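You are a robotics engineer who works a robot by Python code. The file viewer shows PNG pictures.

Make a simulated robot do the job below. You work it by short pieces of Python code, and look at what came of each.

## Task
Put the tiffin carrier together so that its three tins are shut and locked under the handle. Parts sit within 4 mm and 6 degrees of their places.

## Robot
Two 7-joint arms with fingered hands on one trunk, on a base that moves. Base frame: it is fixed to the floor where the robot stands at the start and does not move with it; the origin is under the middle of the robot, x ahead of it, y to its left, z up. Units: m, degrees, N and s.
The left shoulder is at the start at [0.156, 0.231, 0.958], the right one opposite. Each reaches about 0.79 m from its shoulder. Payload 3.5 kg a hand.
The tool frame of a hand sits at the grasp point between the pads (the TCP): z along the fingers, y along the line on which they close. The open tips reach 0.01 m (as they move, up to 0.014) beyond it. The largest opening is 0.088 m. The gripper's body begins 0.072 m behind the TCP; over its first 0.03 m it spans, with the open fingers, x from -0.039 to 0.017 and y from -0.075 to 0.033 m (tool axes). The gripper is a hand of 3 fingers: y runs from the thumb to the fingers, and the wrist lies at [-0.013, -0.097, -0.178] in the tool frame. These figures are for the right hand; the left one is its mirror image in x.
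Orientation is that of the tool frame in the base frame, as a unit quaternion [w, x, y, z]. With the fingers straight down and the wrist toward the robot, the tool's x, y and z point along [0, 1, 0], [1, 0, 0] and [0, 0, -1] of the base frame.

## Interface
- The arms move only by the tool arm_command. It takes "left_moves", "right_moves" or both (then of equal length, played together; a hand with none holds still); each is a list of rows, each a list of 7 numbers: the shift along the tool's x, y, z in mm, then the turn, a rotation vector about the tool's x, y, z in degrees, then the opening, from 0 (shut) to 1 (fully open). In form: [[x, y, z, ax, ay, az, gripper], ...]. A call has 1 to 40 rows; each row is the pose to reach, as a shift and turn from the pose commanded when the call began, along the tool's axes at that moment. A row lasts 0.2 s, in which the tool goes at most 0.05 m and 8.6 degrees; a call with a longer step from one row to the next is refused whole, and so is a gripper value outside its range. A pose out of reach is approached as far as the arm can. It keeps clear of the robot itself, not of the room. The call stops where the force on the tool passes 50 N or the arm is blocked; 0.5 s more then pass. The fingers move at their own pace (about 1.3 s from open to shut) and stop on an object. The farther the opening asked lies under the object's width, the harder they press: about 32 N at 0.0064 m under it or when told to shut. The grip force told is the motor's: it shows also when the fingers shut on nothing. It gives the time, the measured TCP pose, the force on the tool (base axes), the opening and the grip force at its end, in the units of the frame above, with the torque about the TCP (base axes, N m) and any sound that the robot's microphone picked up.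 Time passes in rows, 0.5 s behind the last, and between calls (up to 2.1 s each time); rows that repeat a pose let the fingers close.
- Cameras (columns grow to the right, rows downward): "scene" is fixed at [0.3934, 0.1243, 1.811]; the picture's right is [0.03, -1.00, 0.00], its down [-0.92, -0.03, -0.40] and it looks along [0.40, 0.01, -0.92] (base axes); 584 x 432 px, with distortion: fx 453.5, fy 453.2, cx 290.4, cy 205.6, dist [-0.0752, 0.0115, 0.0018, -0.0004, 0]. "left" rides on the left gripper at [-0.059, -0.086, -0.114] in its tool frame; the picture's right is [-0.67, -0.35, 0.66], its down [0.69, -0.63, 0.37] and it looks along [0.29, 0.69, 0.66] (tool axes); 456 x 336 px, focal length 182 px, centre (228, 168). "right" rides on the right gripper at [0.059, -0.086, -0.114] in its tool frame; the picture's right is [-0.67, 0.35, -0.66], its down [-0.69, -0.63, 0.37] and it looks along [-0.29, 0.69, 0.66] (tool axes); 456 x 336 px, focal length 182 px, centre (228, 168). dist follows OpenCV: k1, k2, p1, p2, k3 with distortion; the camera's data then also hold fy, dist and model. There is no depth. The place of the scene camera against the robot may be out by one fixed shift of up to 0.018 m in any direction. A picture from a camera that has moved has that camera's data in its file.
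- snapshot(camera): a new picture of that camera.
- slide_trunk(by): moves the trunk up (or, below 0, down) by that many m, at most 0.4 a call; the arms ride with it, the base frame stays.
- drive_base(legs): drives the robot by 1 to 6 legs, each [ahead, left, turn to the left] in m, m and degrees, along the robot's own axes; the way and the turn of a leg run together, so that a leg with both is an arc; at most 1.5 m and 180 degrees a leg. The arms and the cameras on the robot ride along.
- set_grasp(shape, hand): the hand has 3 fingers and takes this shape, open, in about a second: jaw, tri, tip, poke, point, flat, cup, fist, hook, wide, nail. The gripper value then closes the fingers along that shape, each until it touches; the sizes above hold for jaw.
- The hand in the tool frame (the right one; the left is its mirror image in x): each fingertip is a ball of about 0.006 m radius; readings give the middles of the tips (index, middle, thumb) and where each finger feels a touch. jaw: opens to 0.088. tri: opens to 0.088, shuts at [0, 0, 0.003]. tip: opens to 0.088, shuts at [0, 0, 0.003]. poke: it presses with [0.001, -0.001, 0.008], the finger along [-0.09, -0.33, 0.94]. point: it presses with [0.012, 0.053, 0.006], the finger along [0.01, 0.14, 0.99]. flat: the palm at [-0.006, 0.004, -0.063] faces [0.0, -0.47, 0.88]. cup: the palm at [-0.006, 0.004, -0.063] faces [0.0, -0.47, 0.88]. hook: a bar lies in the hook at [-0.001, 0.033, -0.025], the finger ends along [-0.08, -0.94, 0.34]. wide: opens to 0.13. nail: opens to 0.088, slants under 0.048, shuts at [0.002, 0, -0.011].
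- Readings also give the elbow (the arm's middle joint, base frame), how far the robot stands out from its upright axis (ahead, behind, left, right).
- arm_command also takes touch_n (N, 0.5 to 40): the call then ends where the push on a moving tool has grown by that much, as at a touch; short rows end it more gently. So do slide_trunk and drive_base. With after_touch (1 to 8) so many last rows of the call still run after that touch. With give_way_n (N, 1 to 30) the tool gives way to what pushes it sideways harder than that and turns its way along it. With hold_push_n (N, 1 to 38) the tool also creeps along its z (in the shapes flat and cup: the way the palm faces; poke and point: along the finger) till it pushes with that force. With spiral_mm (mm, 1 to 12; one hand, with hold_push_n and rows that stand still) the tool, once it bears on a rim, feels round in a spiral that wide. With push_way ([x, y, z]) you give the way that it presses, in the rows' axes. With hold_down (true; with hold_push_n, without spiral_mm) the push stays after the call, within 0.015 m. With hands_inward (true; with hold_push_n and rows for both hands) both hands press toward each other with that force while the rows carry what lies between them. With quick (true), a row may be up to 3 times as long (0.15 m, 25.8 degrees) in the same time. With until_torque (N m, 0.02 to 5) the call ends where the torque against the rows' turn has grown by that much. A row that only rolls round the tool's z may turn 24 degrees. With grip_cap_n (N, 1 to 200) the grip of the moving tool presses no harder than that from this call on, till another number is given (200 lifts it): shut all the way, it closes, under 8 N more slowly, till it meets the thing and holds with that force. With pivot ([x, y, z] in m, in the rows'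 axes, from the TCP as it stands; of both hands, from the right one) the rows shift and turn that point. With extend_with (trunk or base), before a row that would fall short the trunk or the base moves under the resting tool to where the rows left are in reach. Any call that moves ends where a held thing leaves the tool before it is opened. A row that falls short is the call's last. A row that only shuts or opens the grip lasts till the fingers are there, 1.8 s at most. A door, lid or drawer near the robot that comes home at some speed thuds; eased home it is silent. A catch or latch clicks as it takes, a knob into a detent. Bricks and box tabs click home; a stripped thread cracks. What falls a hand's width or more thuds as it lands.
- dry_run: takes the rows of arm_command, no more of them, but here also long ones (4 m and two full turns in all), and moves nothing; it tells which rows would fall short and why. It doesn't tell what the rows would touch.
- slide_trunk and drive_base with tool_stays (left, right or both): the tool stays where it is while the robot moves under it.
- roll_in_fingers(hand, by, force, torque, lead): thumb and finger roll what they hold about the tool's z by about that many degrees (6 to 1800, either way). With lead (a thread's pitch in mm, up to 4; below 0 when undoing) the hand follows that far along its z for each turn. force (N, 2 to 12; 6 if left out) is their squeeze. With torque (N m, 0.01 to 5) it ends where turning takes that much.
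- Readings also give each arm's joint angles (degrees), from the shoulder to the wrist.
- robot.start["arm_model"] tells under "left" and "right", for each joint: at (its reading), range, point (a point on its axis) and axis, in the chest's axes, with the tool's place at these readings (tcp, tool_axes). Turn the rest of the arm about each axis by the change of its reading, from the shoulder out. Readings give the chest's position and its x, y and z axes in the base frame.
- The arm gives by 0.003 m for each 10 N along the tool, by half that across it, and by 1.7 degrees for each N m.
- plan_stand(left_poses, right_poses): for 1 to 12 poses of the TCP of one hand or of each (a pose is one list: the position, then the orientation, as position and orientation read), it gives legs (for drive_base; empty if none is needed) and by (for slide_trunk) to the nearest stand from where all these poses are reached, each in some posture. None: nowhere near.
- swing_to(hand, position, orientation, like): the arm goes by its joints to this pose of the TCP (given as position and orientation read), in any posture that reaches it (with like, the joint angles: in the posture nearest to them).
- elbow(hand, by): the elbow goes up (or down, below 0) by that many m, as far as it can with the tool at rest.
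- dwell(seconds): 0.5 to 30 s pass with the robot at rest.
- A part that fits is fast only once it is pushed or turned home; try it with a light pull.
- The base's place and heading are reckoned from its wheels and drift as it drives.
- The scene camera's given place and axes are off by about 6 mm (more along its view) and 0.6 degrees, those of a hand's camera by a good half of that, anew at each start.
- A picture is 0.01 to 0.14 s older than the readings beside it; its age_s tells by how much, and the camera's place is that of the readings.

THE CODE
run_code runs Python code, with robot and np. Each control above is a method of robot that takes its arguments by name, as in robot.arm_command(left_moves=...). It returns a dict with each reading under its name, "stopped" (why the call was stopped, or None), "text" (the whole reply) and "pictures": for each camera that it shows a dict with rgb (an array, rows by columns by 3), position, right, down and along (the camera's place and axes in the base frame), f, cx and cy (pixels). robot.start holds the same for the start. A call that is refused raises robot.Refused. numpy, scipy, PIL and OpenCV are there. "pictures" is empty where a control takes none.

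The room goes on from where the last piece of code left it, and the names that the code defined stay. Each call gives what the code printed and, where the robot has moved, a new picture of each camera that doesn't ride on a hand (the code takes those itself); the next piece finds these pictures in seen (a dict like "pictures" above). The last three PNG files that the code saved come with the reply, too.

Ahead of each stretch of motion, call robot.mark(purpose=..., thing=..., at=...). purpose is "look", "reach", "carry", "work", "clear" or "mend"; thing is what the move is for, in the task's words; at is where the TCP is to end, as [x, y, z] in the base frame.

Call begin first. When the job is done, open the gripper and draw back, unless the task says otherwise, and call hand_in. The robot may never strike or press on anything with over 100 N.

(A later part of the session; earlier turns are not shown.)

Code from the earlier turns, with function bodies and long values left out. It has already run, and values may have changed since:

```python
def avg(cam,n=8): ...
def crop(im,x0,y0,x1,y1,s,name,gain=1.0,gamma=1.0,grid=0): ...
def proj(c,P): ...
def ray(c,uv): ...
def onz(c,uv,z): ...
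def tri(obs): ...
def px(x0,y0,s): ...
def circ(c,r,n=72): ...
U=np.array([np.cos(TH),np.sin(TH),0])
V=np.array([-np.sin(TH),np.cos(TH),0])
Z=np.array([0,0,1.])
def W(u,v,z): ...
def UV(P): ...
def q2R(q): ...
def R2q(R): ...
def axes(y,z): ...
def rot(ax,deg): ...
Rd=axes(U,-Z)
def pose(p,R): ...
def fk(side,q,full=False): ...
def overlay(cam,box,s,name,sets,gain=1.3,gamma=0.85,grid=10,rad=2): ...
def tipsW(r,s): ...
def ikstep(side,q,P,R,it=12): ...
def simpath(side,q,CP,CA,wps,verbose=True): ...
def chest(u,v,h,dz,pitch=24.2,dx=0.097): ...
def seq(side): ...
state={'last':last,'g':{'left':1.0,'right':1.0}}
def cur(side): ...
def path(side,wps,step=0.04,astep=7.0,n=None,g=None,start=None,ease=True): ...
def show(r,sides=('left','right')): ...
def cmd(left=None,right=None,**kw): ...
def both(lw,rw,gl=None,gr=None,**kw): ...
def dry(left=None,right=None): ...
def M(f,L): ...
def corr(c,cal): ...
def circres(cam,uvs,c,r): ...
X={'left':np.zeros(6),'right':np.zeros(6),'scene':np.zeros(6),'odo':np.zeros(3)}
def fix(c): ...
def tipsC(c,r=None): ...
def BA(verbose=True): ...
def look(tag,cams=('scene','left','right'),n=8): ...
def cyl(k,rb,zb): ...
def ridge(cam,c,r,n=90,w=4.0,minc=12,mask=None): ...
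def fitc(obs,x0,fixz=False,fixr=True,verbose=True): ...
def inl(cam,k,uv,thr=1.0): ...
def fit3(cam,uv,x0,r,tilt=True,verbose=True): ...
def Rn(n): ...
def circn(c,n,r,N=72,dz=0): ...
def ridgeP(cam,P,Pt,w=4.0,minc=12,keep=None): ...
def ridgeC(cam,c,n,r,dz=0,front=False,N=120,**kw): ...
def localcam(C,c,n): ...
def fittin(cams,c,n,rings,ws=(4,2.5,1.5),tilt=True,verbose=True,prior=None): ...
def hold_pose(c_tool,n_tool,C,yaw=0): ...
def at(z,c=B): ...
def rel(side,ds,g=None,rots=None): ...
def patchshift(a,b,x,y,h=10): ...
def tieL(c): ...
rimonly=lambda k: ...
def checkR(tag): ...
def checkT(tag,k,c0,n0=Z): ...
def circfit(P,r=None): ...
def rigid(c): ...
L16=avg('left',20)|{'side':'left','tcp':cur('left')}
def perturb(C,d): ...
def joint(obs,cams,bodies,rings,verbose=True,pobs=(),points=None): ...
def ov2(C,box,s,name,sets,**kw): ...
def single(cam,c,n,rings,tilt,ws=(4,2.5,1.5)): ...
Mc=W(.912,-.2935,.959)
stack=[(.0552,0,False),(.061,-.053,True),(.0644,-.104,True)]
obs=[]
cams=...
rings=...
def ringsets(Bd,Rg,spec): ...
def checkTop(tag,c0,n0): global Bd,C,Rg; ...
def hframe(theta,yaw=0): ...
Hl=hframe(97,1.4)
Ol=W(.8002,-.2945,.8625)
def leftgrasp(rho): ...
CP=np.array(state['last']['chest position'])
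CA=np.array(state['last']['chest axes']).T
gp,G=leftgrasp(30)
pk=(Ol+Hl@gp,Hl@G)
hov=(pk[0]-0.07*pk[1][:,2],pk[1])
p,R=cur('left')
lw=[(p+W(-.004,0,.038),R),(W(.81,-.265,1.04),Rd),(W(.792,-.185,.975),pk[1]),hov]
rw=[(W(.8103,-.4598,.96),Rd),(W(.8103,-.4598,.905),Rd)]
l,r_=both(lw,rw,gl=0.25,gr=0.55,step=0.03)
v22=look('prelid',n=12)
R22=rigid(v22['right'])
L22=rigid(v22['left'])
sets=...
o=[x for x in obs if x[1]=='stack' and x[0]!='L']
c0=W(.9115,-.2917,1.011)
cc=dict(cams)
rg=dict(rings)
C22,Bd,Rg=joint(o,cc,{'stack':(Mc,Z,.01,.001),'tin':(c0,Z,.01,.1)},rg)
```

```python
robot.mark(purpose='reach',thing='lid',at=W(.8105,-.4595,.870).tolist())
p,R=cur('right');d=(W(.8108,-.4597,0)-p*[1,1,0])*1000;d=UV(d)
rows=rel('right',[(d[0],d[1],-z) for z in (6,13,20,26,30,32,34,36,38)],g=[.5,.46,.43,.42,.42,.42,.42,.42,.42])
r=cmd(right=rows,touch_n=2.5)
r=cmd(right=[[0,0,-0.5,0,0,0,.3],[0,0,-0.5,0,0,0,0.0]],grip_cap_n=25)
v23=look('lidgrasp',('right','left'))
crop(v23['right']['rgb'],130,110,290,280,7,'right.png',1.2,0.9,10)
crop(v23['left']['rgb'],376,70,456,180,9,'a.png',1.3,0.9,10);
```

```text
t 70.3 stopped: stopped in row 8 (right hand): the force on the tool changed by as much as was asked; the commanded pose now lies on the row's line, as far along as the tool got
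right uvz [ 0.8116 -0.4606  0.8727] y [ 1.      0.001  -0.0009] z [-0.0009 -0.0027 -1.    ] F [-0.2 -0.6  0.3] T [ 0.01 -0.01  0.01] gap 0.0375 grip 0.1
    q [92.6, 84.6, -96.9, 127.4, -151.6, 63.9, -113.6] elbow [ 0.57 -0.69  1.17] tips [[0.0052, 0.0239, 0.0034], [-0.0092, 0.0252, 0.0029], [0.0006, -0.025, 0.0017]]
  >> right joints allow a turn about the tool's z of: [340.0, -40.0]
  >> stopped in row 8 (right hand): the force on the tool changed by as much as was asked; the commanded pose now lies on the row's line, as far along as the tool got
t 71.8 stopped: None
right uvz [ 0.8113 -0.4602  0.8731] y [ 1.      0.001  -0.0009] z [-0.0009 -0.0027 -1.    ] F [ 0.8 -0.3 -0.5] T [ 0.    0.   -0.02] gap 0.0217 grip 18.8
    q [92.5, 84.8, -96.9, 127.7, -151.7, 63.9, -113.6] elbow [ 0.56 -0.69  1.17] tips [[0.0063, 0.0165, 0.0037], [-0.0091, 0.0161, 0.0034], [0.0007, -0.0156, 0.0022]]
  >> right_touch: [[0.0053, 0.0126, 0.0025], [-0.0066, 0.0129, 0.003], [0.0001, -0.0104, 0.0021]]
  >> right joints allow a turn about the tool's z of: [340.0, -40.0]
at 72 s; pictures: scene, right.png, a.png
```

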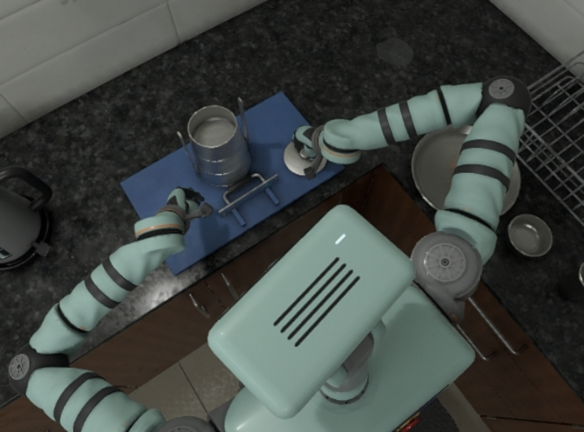

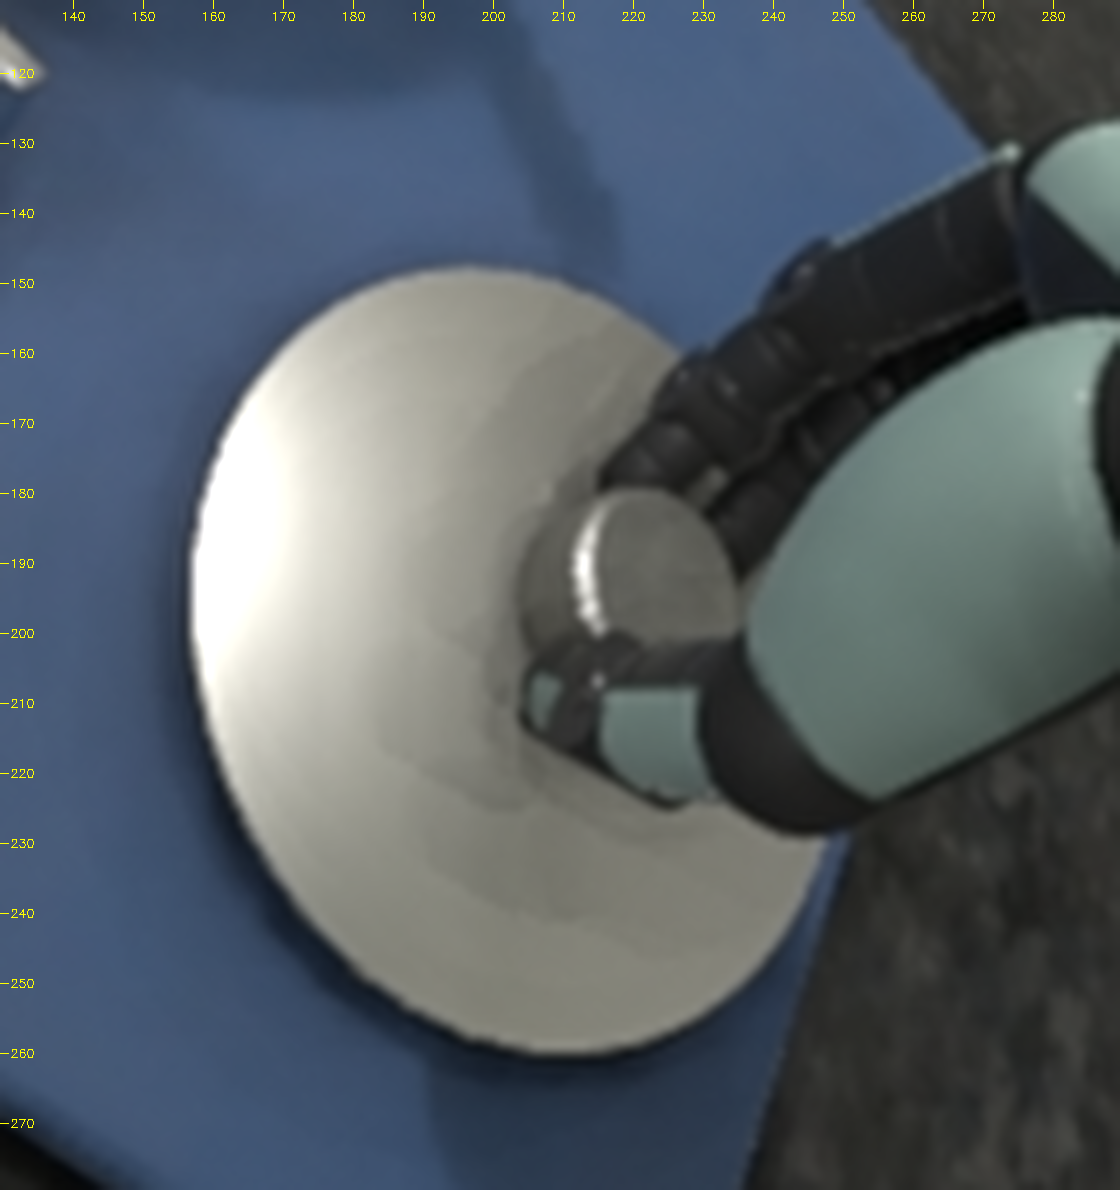

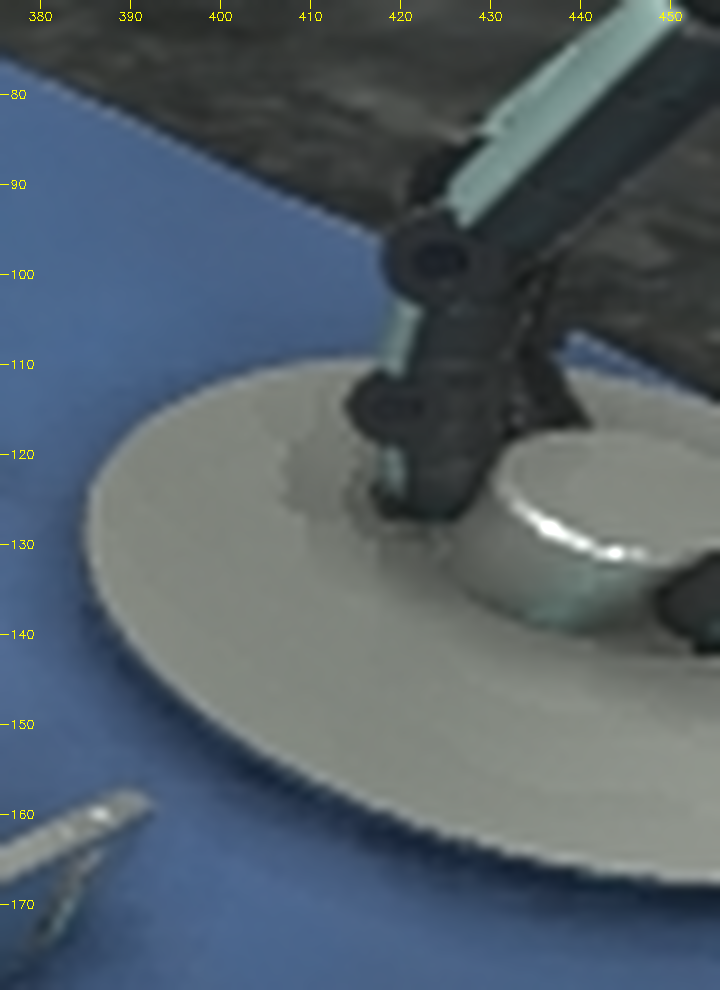

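```python
robot.mark(purpose='carry',thing='lid',at=W(.9095,-.290,1.033).tolist())
p,R=cur('right')
rows=path('right',[(p+[0,0,.03],Rd),(W(.812,-.445,.99),Rd),(W(.820,-.37,1.052),Rd),(W(.855,-.302,1.058),Rd),(W(.9095,-.290,1.048),Rd)],step=0.033)
r=cmd(right=rows)
v24=look('lidover',n=12);R24=rigid(v24['right']);L24=dict(C22['L']);L24['rgb']=v24['left']['rgb']
p,R=R24['tcp'];cl_=p+R@[-.001,.002,.018]
print([patchshift(L22['rgb'],L24['rgb'],x,y)[0] for x,y in((265,219),(390,160),(320,260),(356,68))])
sets=[circ(cl_,.052),circ(W(.9115,-.291,1.0115),.0495),circ(W(.912,-.2922,.958),.056)]
overlay(corr(R24,X),(100,90,330,300),6,'right.png',sets,1.2,0.9,20,rad=1)
overlay(L24,(185,0,365,120),7,'left.png',sets,1.3,0.8,20,rad=1)
overlay(corr(v24['scene'],X),(165,85,265,195),9,'a.png',sets,1.3,0.8,20,rad=1)
```

```text
t 75.3 stopped: None
right uvz [ 0.9079 -0.2907  1.0484] y [1.     0.001  0.0027] z [ 0.0027  0.0036 -1.    ] F [ 0.2 -0.7  0. ] T [ 0.01 -0.01  0.  ] gap 0.0185 grip 24.5
    q [116.9, 55.2, -87.7, 97.3, -127.7, 84.4, -131.9] elbow [ 0.66 -0.55  1.24] tips [[0.0052, 0.016, 0.003], [-0.0102, 0.0148, 0.0032], [0.0007, -0.0156, 0.0022]]
  >> right_touch: [[0.0039, 0.0129, 0.0033], [-0.0073, 0.012, 0.0027], [0.0002, -0.0108, 0.002]]
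  >> right joints allow a turn about the tool's z of: [110.0, -30.0]
[array([ 1.    , -0.1667]), array([0.8333, 0.    ]), array([ 1.    , -0.1667]), array([0.3333, 0.1667])]
at 75 s; pictures: scene, right.png, left.png, a.png
```

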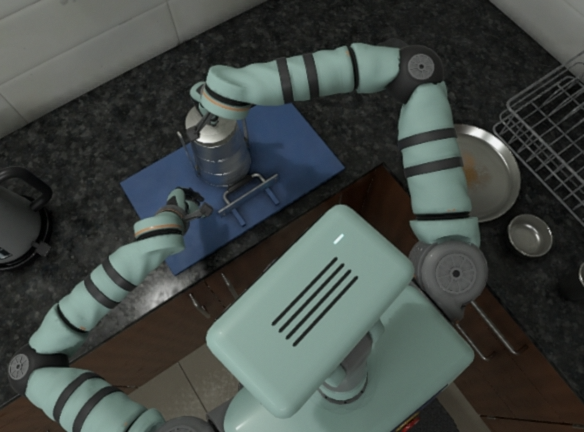

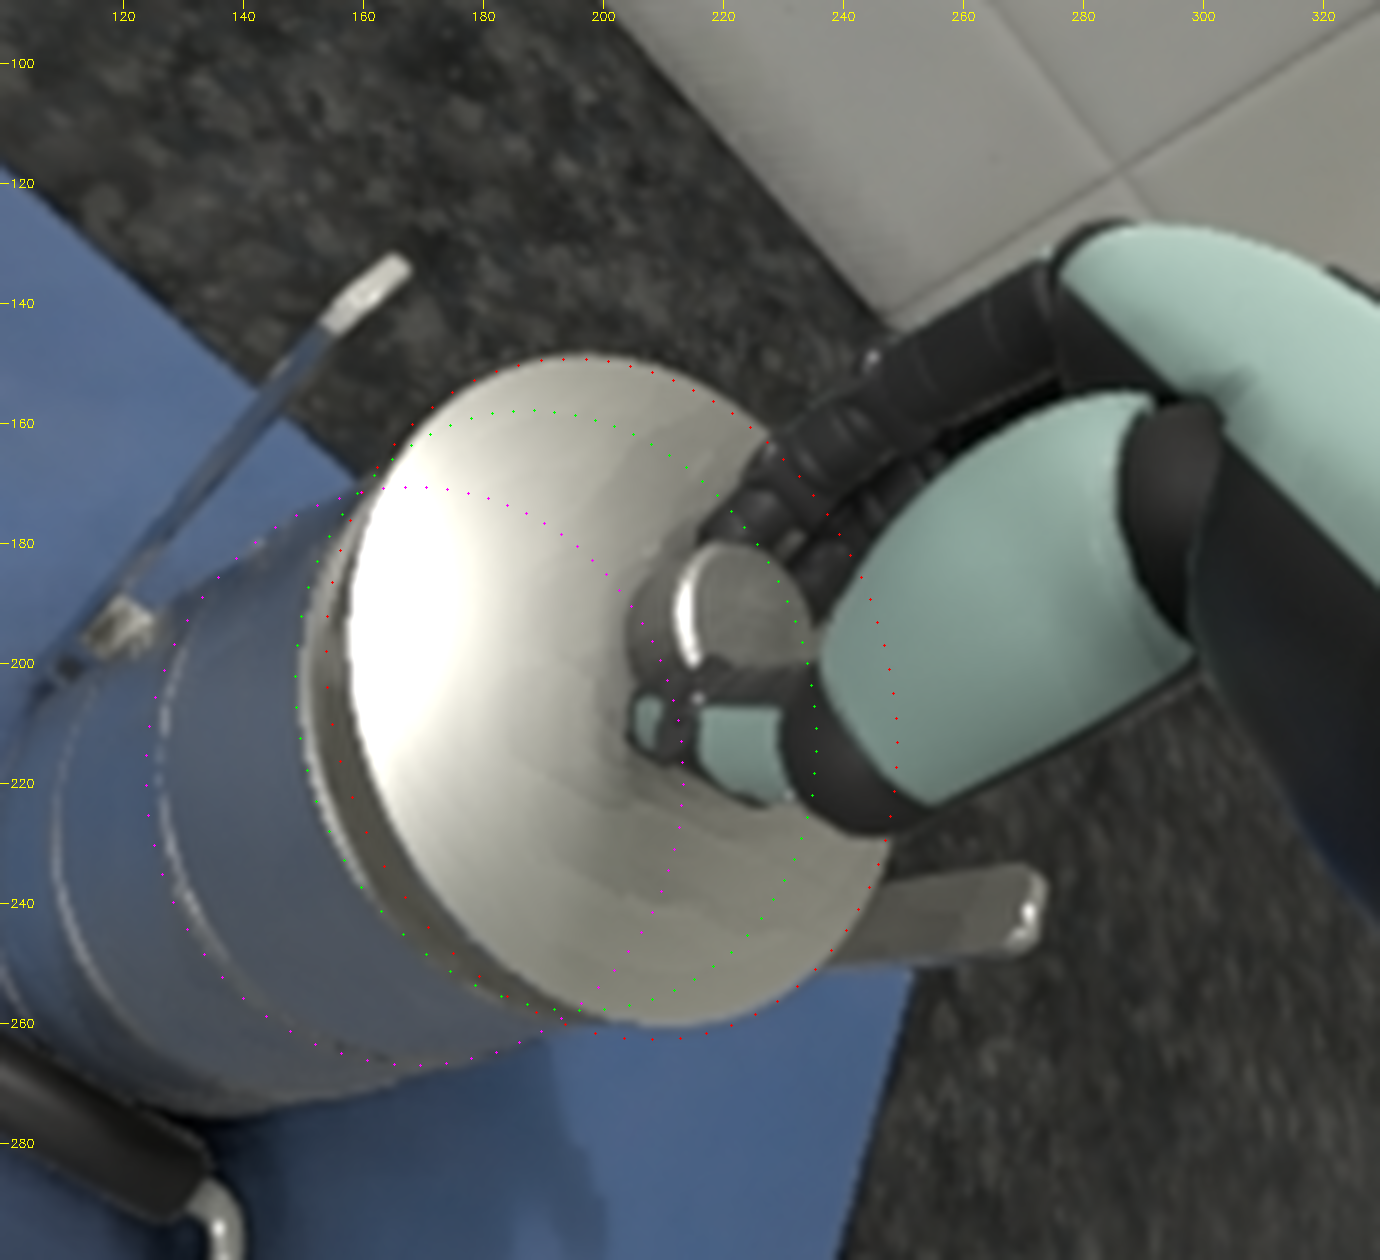

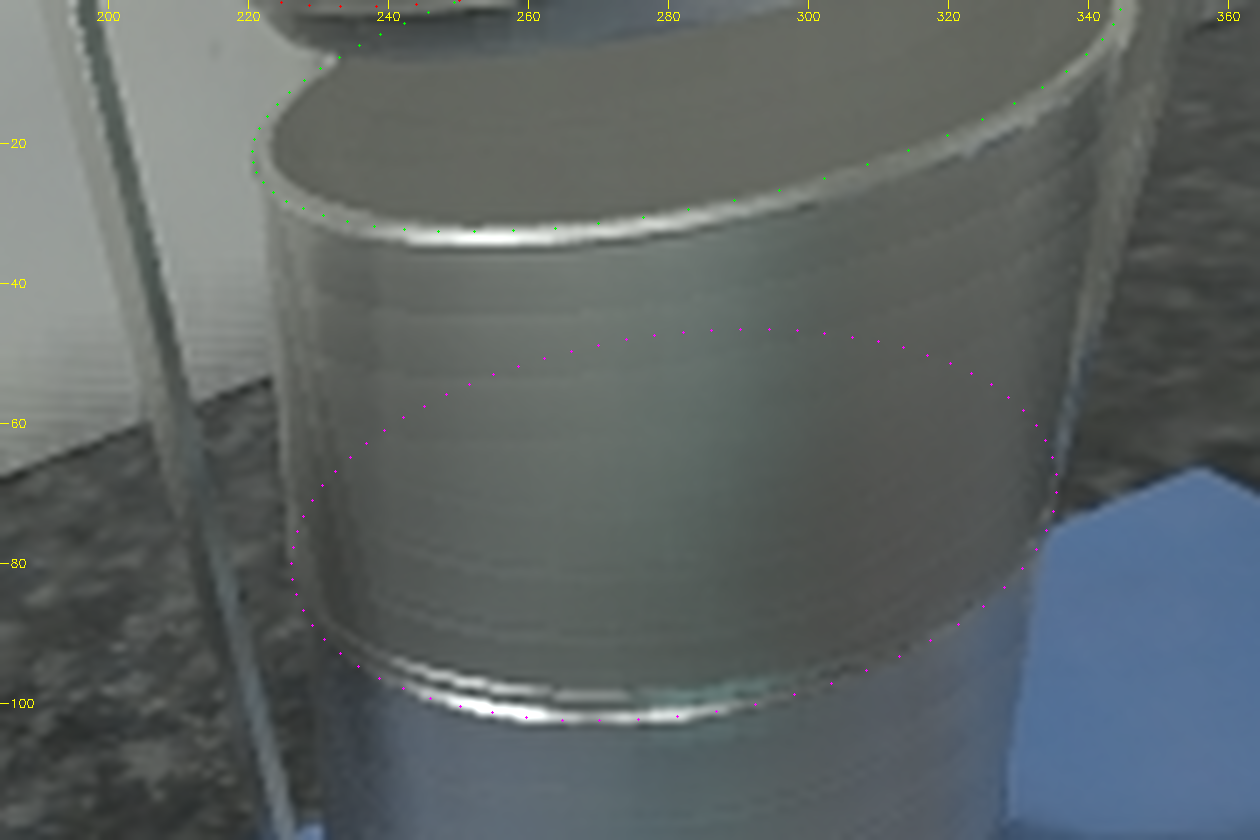

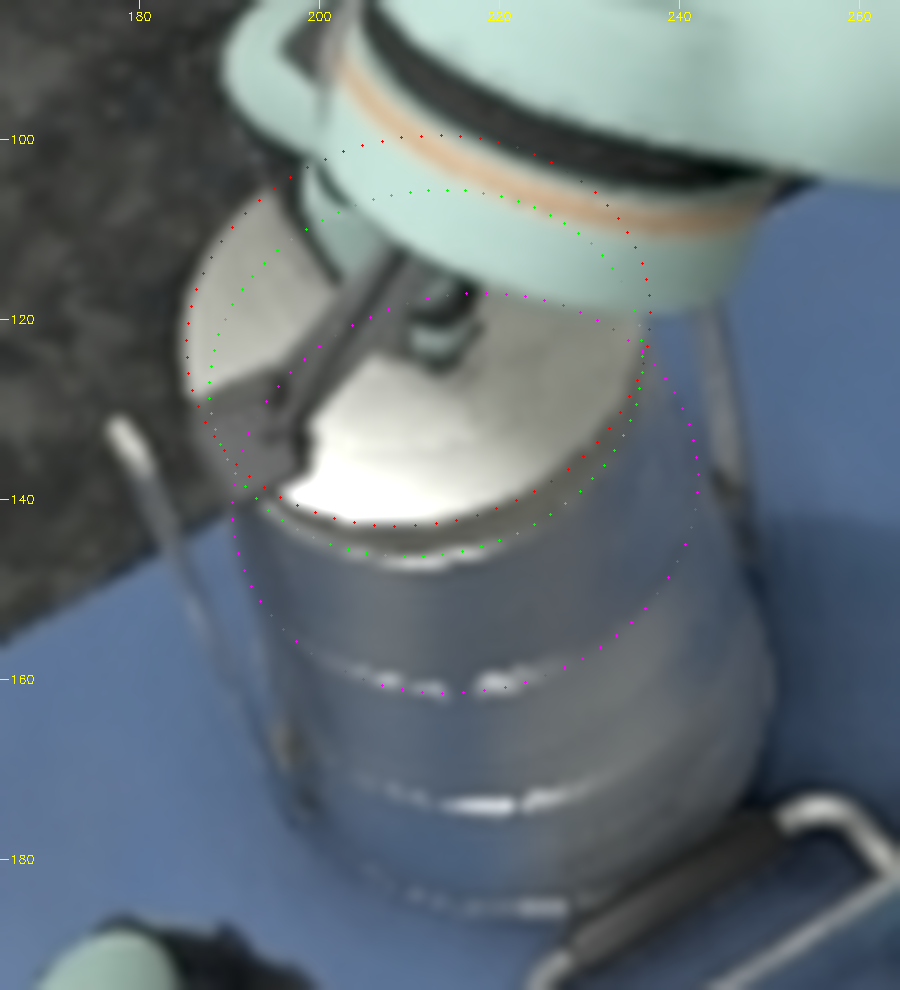

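```python
e6=px(100,90,6);a9=px(165,85,9);l7=px(185,0,7)
o2=[x for x in o if x[1]=='stack']
top=[x for x in o if x[1]=='tin']
o2+=top
T0=Bd['tin'][0].copy();Mc2=Bd['stack'][0].copy()
for g,uv in zip(('seam2','seam'),single(R24,Mc2,Z,[(.055,0,True),(.0594,-.052,True)],False)):
    if len(uv)>3: o2.append(('R24','stack',g,uv))
o2.append(('R24','tin','top',M(e6,[(345,522),(322,575),(308,630),(304,690),(310,760),(330,825),(360,882),(400,935),(450,980),(510,1008)])))
lidR=M(e6,[(765,428),(720,395),(660,366),(590,352),(520,362),(460,395),(410,445),(370,515),(349,600),(350,690),(370,780),(410,865),(470,940),(540,993),(610,1020),(680,1026),(750,1012),(810,975),(860,915),(888,850)])
o2.append(('R24','lid','edge',lidR))
o2.append(('S','lid','edge',M(a9,[(265,192),(225,228),(195,280),(184,335),(192,390),(295,500),(350,521),(410,526),(470,514),(530,484),(585,437),(622,385),(642,325)])))
cc=dict(cams);cc['L']=(L22,.0015,.004);cc['R24']=(R24,.0015,.004);rg['edge']=(.0520,0,.0004,1e-6)
C24,Bd,Rg=joint(o2,cc,{'stack':(Mc2,Z,.01,.001),'tin':(T0,Z,.01,.005),'lid':(cl_,Z,.01,.02)},rg)
print('lid - rim',UV(Bd['lid'][0]-Bd['tin'][0]))
sets=ringsets(Bd,Rg,[('lid',['edge']),('tin',['top']),('stack',['seam2','seam'])])
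ov2(C24['R24'],(100,90,330,300),6,'right.png',sets)
```

```text
stack [ 0.9122 -0.292   0.9584] n [-0.  0.  1.]
  tin [ 0.9105 -0.2909  1.0125] n [ 0. -0.  1.]
  lid [ 0.9125 -0.2916  1.0289] n [ 0. -0.  1.]
  rings {'mid': [0.0544, -0.0], 'seam': [0.0597, -0.0518], 'bot': [0.0646, -0.101], 'top': [0.0493, 0.0], 'sh': [0.056, -0.051], 'seam2': [0.0544, -0.0005], 'edge': [0.0517, -0.0]}
  res [('S', 'mid', 92, 0.24), ('S', 'seam', 17, 0.05), ('S', 'bot', 5, 0.29), ('R', 'mid', 99, 0.07), ('R', 'seam', 16, 0.09), ('R', 'bot', 9, 0.1), ('L16', 'mid', 37, 0.24), ('L16', 'seam', 14, 0.39), ('L16', 'bot', 17, 0.14), ('L18', 'mid', 101, 0.13), ('L18', 'seam', 16, 0.1), ('L18', 'bot', 18, 0.08), ('L', 'seam2', 19, 0.11), ('L', 'seam', 15, 0.2), ('L', 'bot', 14, 0.18), ('S', 'top', 110, 0.15), ('L', 'top', 43, 0.22), ('R24', 'seam2', 15, 0.18), ('R24', 'seam', 14, 0.14), ('R24', 'top', 10, 0.1), ('R24', 'edge', 20, 0.12), ('S', 'edge', 13, 0.18)]
  cam shifts mm {'S': [0.0, -0.0, 0.0], 'R': [-1.1, -0.0, -0.1], 'L16': [-0.2, -0.6, -0.7], 'L18': [-1.0, 0.9, -0.6], 'L': [-1.3, 0.7, 0.0], 'R24': [0.8, 1.3, -2.6]}
lid - rim [ 0.002  -0.0007  0.0164]
at 75 s; pictures: right.png
```

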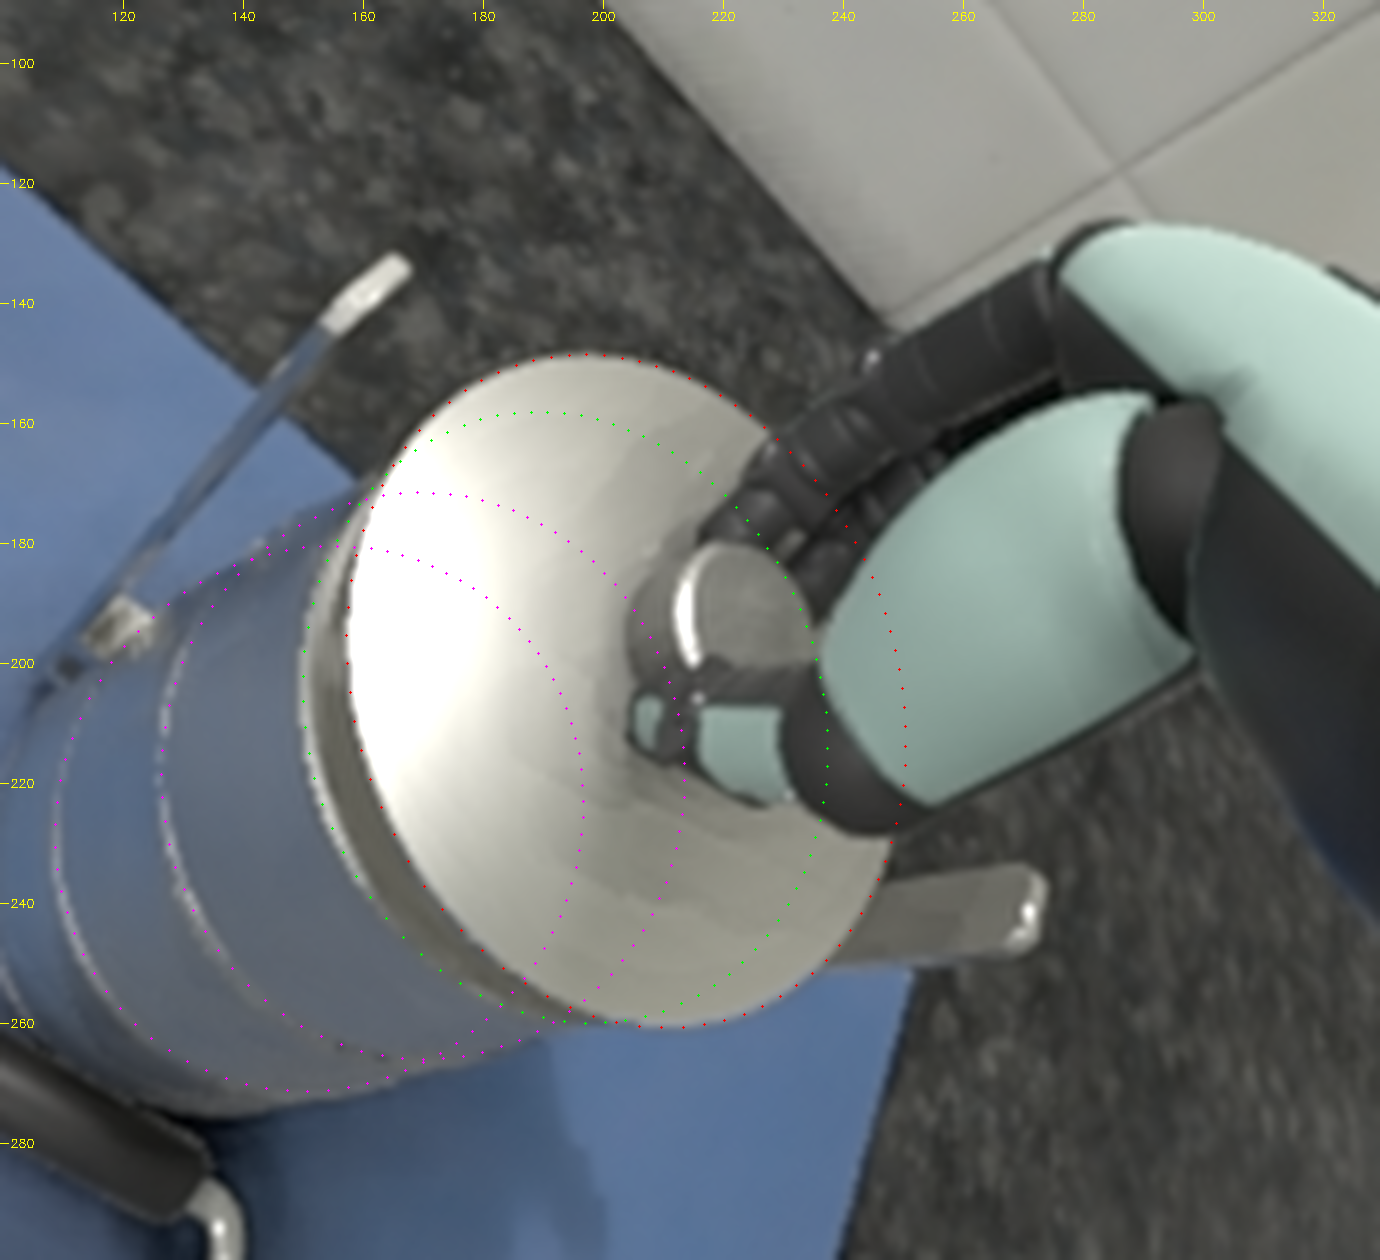

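```python
rows=rel('right',[(-0.9,0.3,-3),(-1.6,0.6,-6),(-1.6,0.6,-8.5)]+[(-1.6,0.6,-z) for z in np.arange(10.5,25,2)],g=0.0)
r=cmd(right=rows,touch_n=7)
v25=look('liddown',n=12)
crop(v25['right']['rgb'],100,90,330,300,6,'right.png',1.2,0.9,20)
crop(v25['left']['rgb'],185,0,365,120,7,'left.png',1.3,0.8,20);
```

```text
t 78.0 stopped: stopped in row 11 (right hand): the force on the tool changed by as much as was asked; the commanded pose now lies on the row's line, as far along as the tool got
right uvz [ 0.9072 -0.2905  1.0309] y [1.     0.0019 0.008 ] z [ 0.008   0.0018 -1.    ] F [0.2 0.2 2.2] T [-0.01 -0.07  0.04] gap 0.0184 grip 24.7
    q [115.1, 55.1, -88.3, 98.9, -129.8, 82.9, -129.1] elbow [ 0.67 -0.55  1.24] tips [[0.007, 0.014, 0.0032], [-0.0088, 0.0155, 0.0027], [-0.0012, -0.0142, 0.0022]]
  >> right_touch: [[0.0051, 0.0129, 0.0027], [-0.0072, 0.0137, 0.0028], [-0.0014, -0.0112, 0.0022]]
  >> right joints allow a turn about the tool's z of: [110.0, -30.0]
  >> stopped in row 11 (right hand): the force on the tool changed by as much as was asked; the commanded pose now lies on the row's line, as far along as the tool got
at 78 s; pictures: scene, right.png, left.png
```

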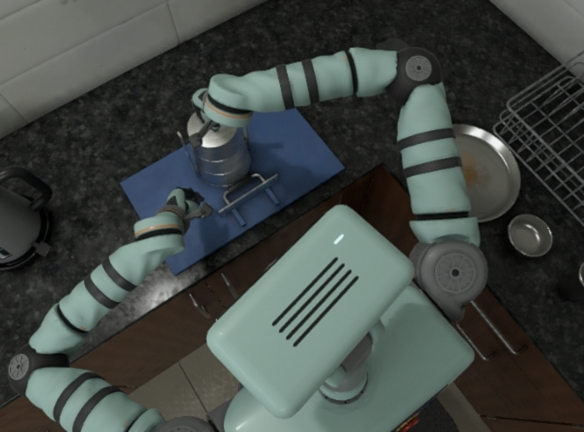

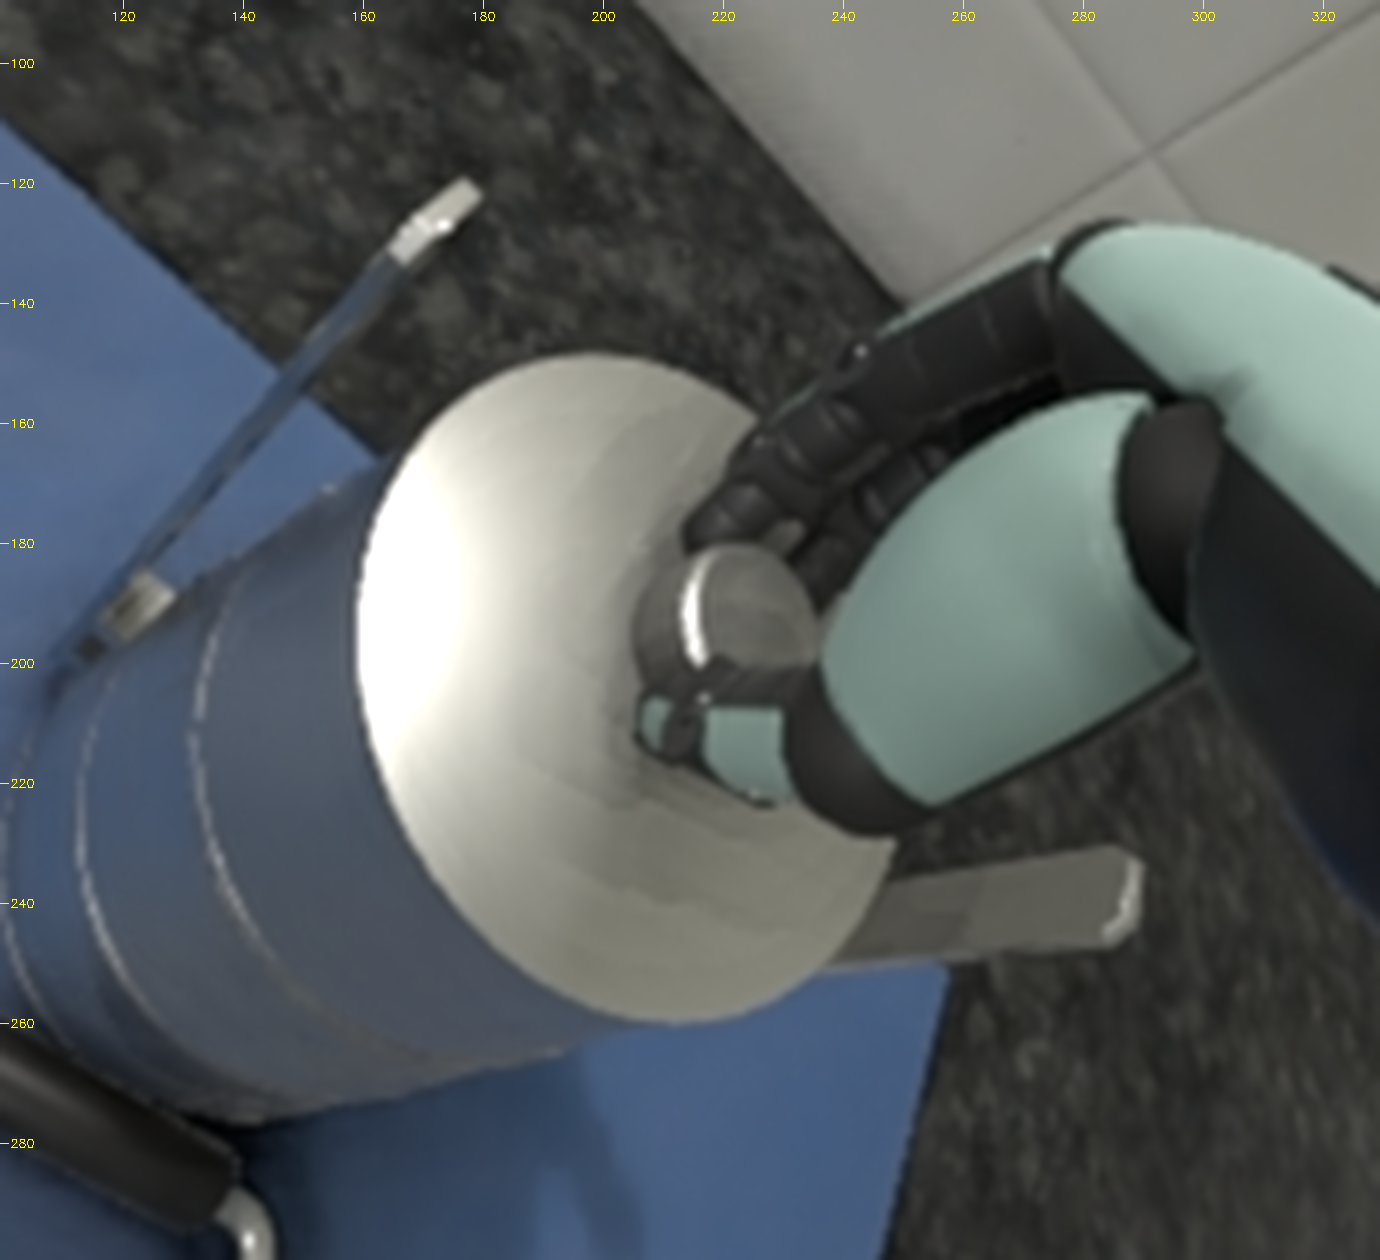

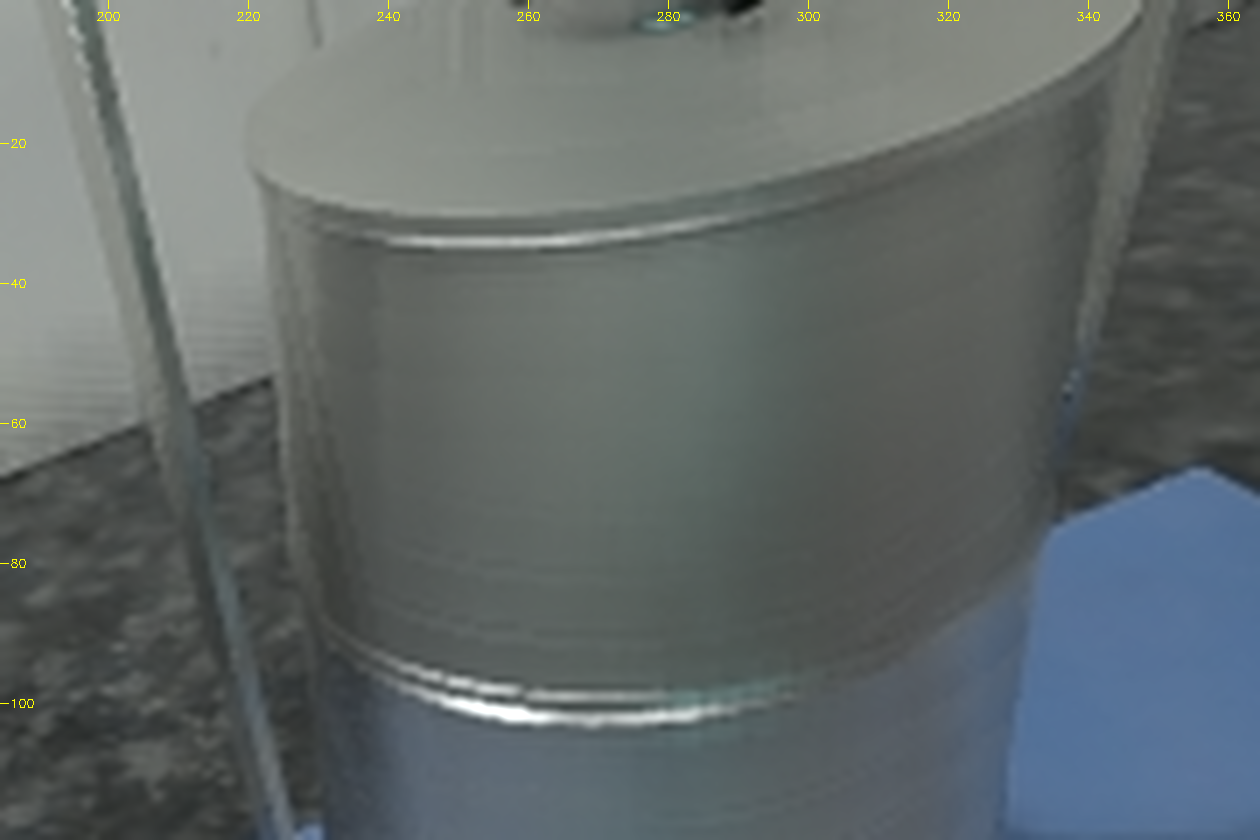

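```python
def seg(a,b,n=12): return np.linspace(a,b,n)
def handle_model(Lh=.0797,Wh=.014,t=.002,sl=.0708,sw=.0028,sh=.0095,leg=.048,gh=.0385):
    P=[]
    for z in(-t,t):
        c=np.array([[Lh,Wh,z],[-Lh,Wh,z],[-Lh,-Wh,z],[Lh,-Wh,z]])
        for i in range(4):P.append(seg(c[i],c[(i+1)%4],24 if i%2==0 else 6))
    plate=np.vstack(P);P=[]
    for s in(1,-1):
        for z in(-t,t):
            c=np.array([[s*sl+sw,sh,z],[s*sl-sw,sh,z],[s*sl-sw,-sh,z],[s*sl+sw,-sh,z]])
            for i in range(4):P.append(seg(c[i],c[(i+1)%4],2 if i%2==0 else 6))
    slots=np.vstack(P)
    bail=np.vstack([seg([leg,0,t],[leg,0,gh-.01],6),seg([-leg,0,t],[-leg,0,gh-.01],6),seg([leg-.01,0,gh],[-leg+.01,0,gh],14)])
    return plate,slots,bail
HM=handle_model()
L25=rigid(v25['left'])
tipsl=pk[0]+np.array([[-.005,.008,.003],[.009,.008,.003],[0,-.008,.003]])@pk[1].T
overlay(corr(L25,X),(250,140,410,250),8,'left.png',[Ol+P@Hl.T for P in HM]+[tipsl],1.3,0.8,10,rad=1)
overlay(corr(R22,X),(0,0,140,175),7,'right.png',[Ol+P@Hl.T for P in HM],1.8,0.8,10,rad=1)
overlay(corr(rigid(L16),X),(295,0,456,175),7,'a.png',[Ol+P@Hl.T for P in HM]+[tipsl],1.4,0.8,10,rad=1)
```

```text
at 78 s; pictures: left.png, right.png, a.png
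```

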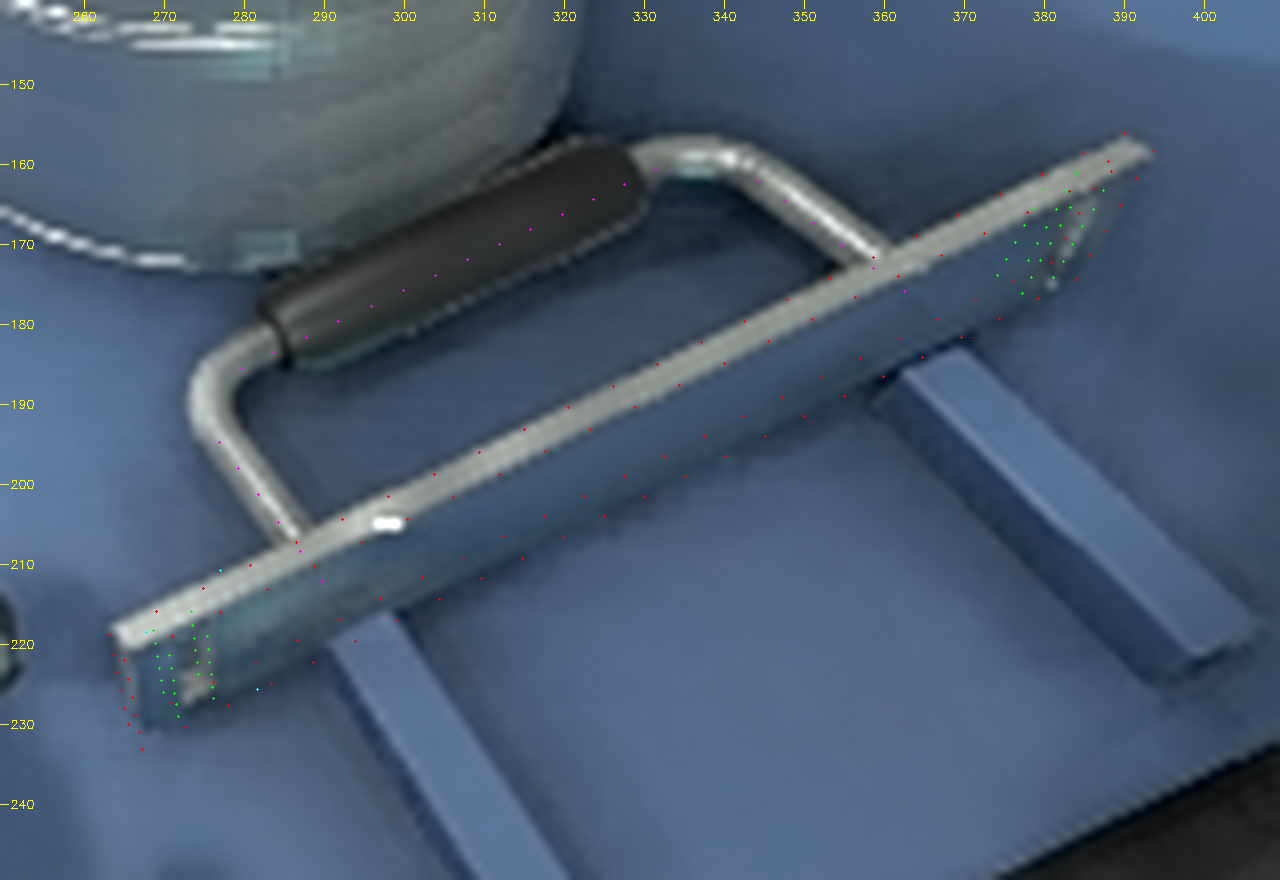

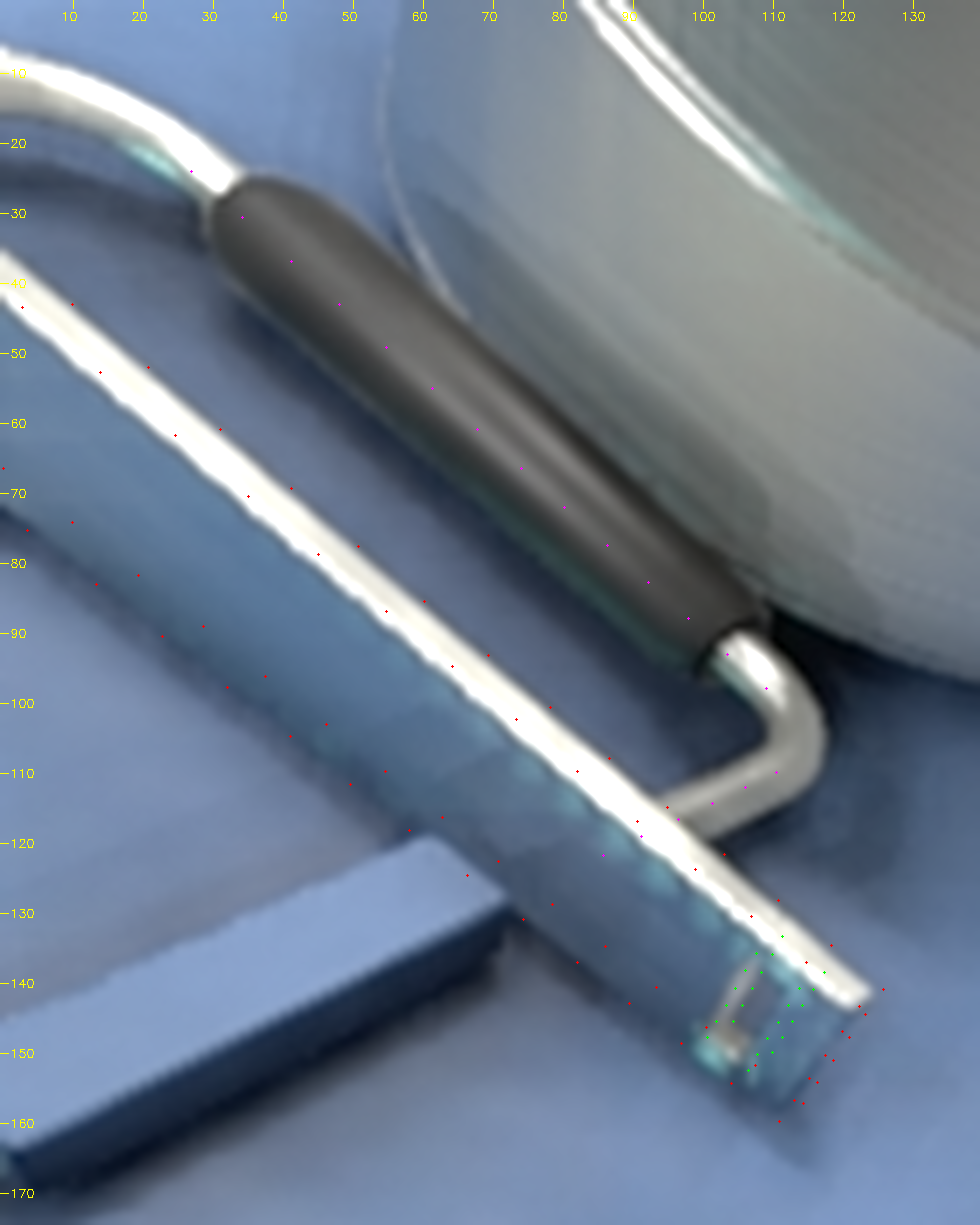

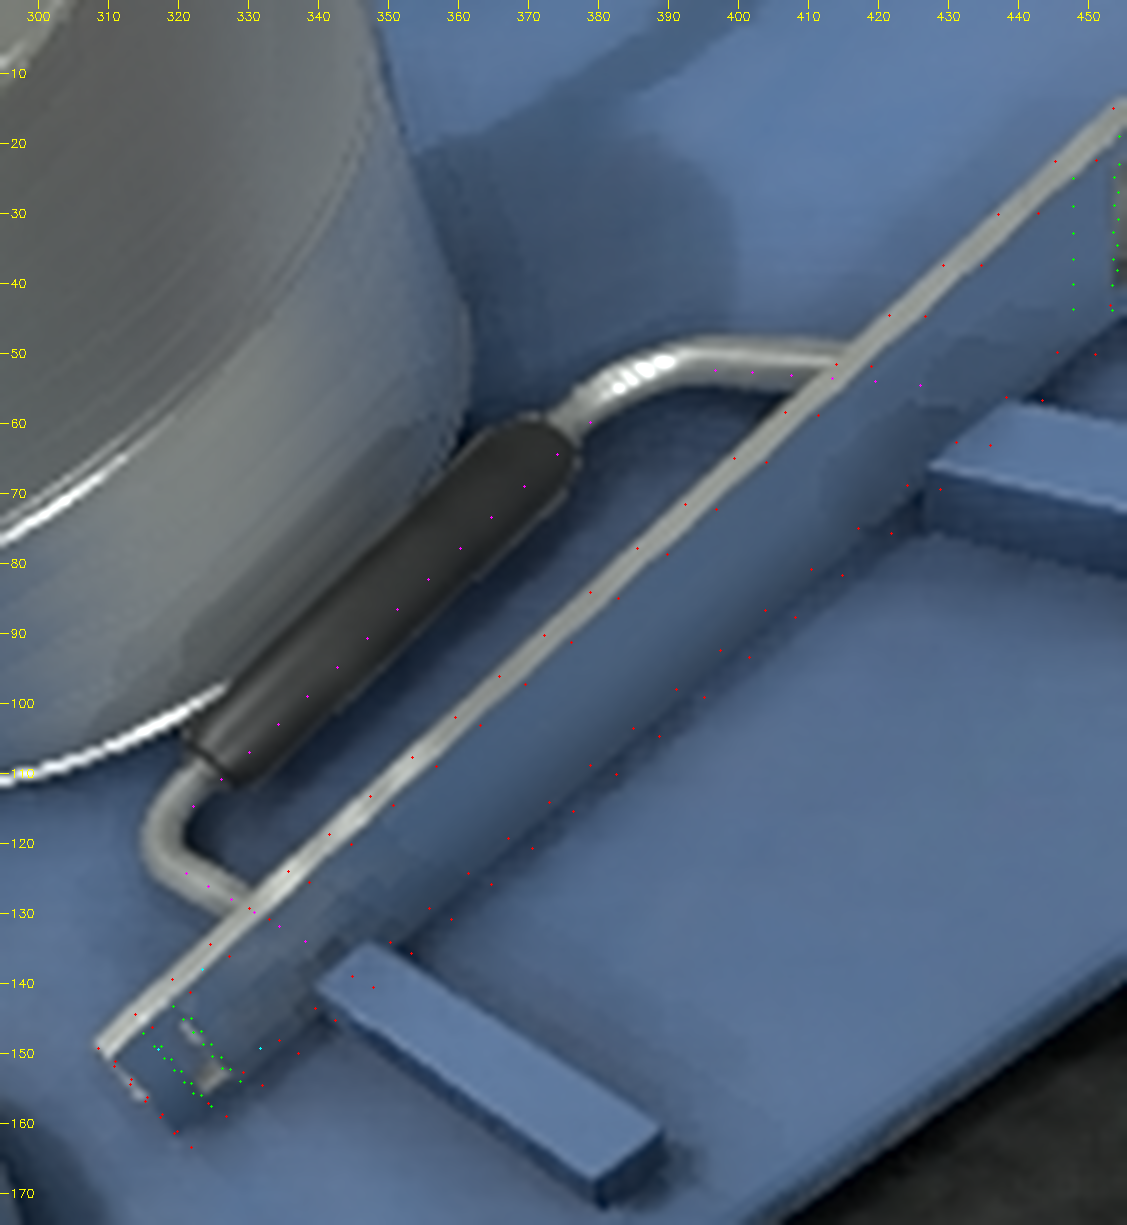

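```python
robot.mark(purpose='clear',thing='lid',at=W(.815,-.285,1.135).tolist())
cmd(right=[[0,0,0,0,0,0,0.45]])
Rho=rot(V,10)@Rd
p,R=cur('right')
tgt=pk[0]+W(0.0003,0.0003,0.001)
l,r_=both([(tgt-0.028*pk[1][:,2],pk[1])],[(p+[0,0,.03],R),(W(.88,-.289,1.11),Rho),(W(.815,-.285,1.135),Rho)],gl=0.22,gr=0.5,step=0.03)
dry(l,r_)
robot.mark(purpose='reach',thing='handle',at=tgt.tolist())
cmd(l,r_)
v26=look('prehandle',('left',));L26=rigid(v26['left'])
overlay(corr(L26,X),(190,110,410,260),6,'left.png',[Ol+P@Hl.T for P in HM]+[tipsl,tipsC(L26)],1.3,0.8,10,rad=1)
```

```text
t 79.5 stopped: None
right uvz [ 0.907  -0.2908  1.0305] y [1.     0.0019 0.0071] z [ 0.0071  0.0036 -1.    ] F [-0.4 -0.1  0.2] T [0.01 0.   0.04] gap 0.0414 grip 0.1
    q [115.1, 55.1, -88.3, 98.9, -129.8, 83.0, -129.2] elbow [ 0.67 -0.55  1.24] tips [[0.0053, 0.0262, 0.0027], [-0.009, 0.028, 0.0026], [0.0002, -0.0265, 0.0019]]
  >> left_mean force: [-0.04, 0.13, -0.12]
  >> right_mean force: [0.19, 0.12, 1.04]
  >> right_touch: [[0.0091, 0.0296, 0.0098], -, -]
  >> right joints allow a turn about the tool's z of: [110.0, -30.0]
every row is in reach
left fingertips at the last pose, as now bent (base frame): [[0.79, 0.307, 0.889], [0.781, 0.317, 0.882], [0.759, 0.29, 0.891]]
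right fingertips at the last pose, as now bent (base frame): [[0.843, 0.273, 1.127], [0.852, 0.263, 1.127], [0.804, 0.239, 1.137]]
t 81.6 stopped: None
left uvz [ 0.8008 -0.213   0.8928] y [ 0.9925  0.0267 -0.1192] z [-0.0895 -0.5049 -0.8585] F [0.8 0.7 0.9] T [-0.02 -0.02 -0.01] gap 0.0192 grip 0.1
    q [70.6, 43.1, -59.8, 117.5, 67.7, -84.2, 124.3] elbow [0.66 0.17 1.02] tips [[-0.0048, 0.0158, 0.0025], [0.0088, 0.0154, 0.0027], [0.0001, -0.0172, 0.0029]]
right uvz [ 0.8167 -0.2843  1.1358] y [ 0.9837 -0.001  -0.18  ] z [-0.18   -0.0017 -0.9837] F [ 0.4 -1.  -0.4] T [ 0.01  0.01 -0.04] gap 0.043 grip 0.1
    q [130.0, 59.1, -85.2, 101.0, -112.7, 101.2, -141.1] elbow [ 0.63 -0.56  1.3 ] tips [[0.0049, 0.0279, 0.0028], [-0.009, 0.028, 0.0026], [-0.0016, -0.0275, 0.002]]
  >> left joints allow a turn about the tool's z of: [50.0, -40.0]
  >> right joints allow a turn about the tool's z of: [110.0, -30.0]
at 82 s; pictures: scene, left.png
```

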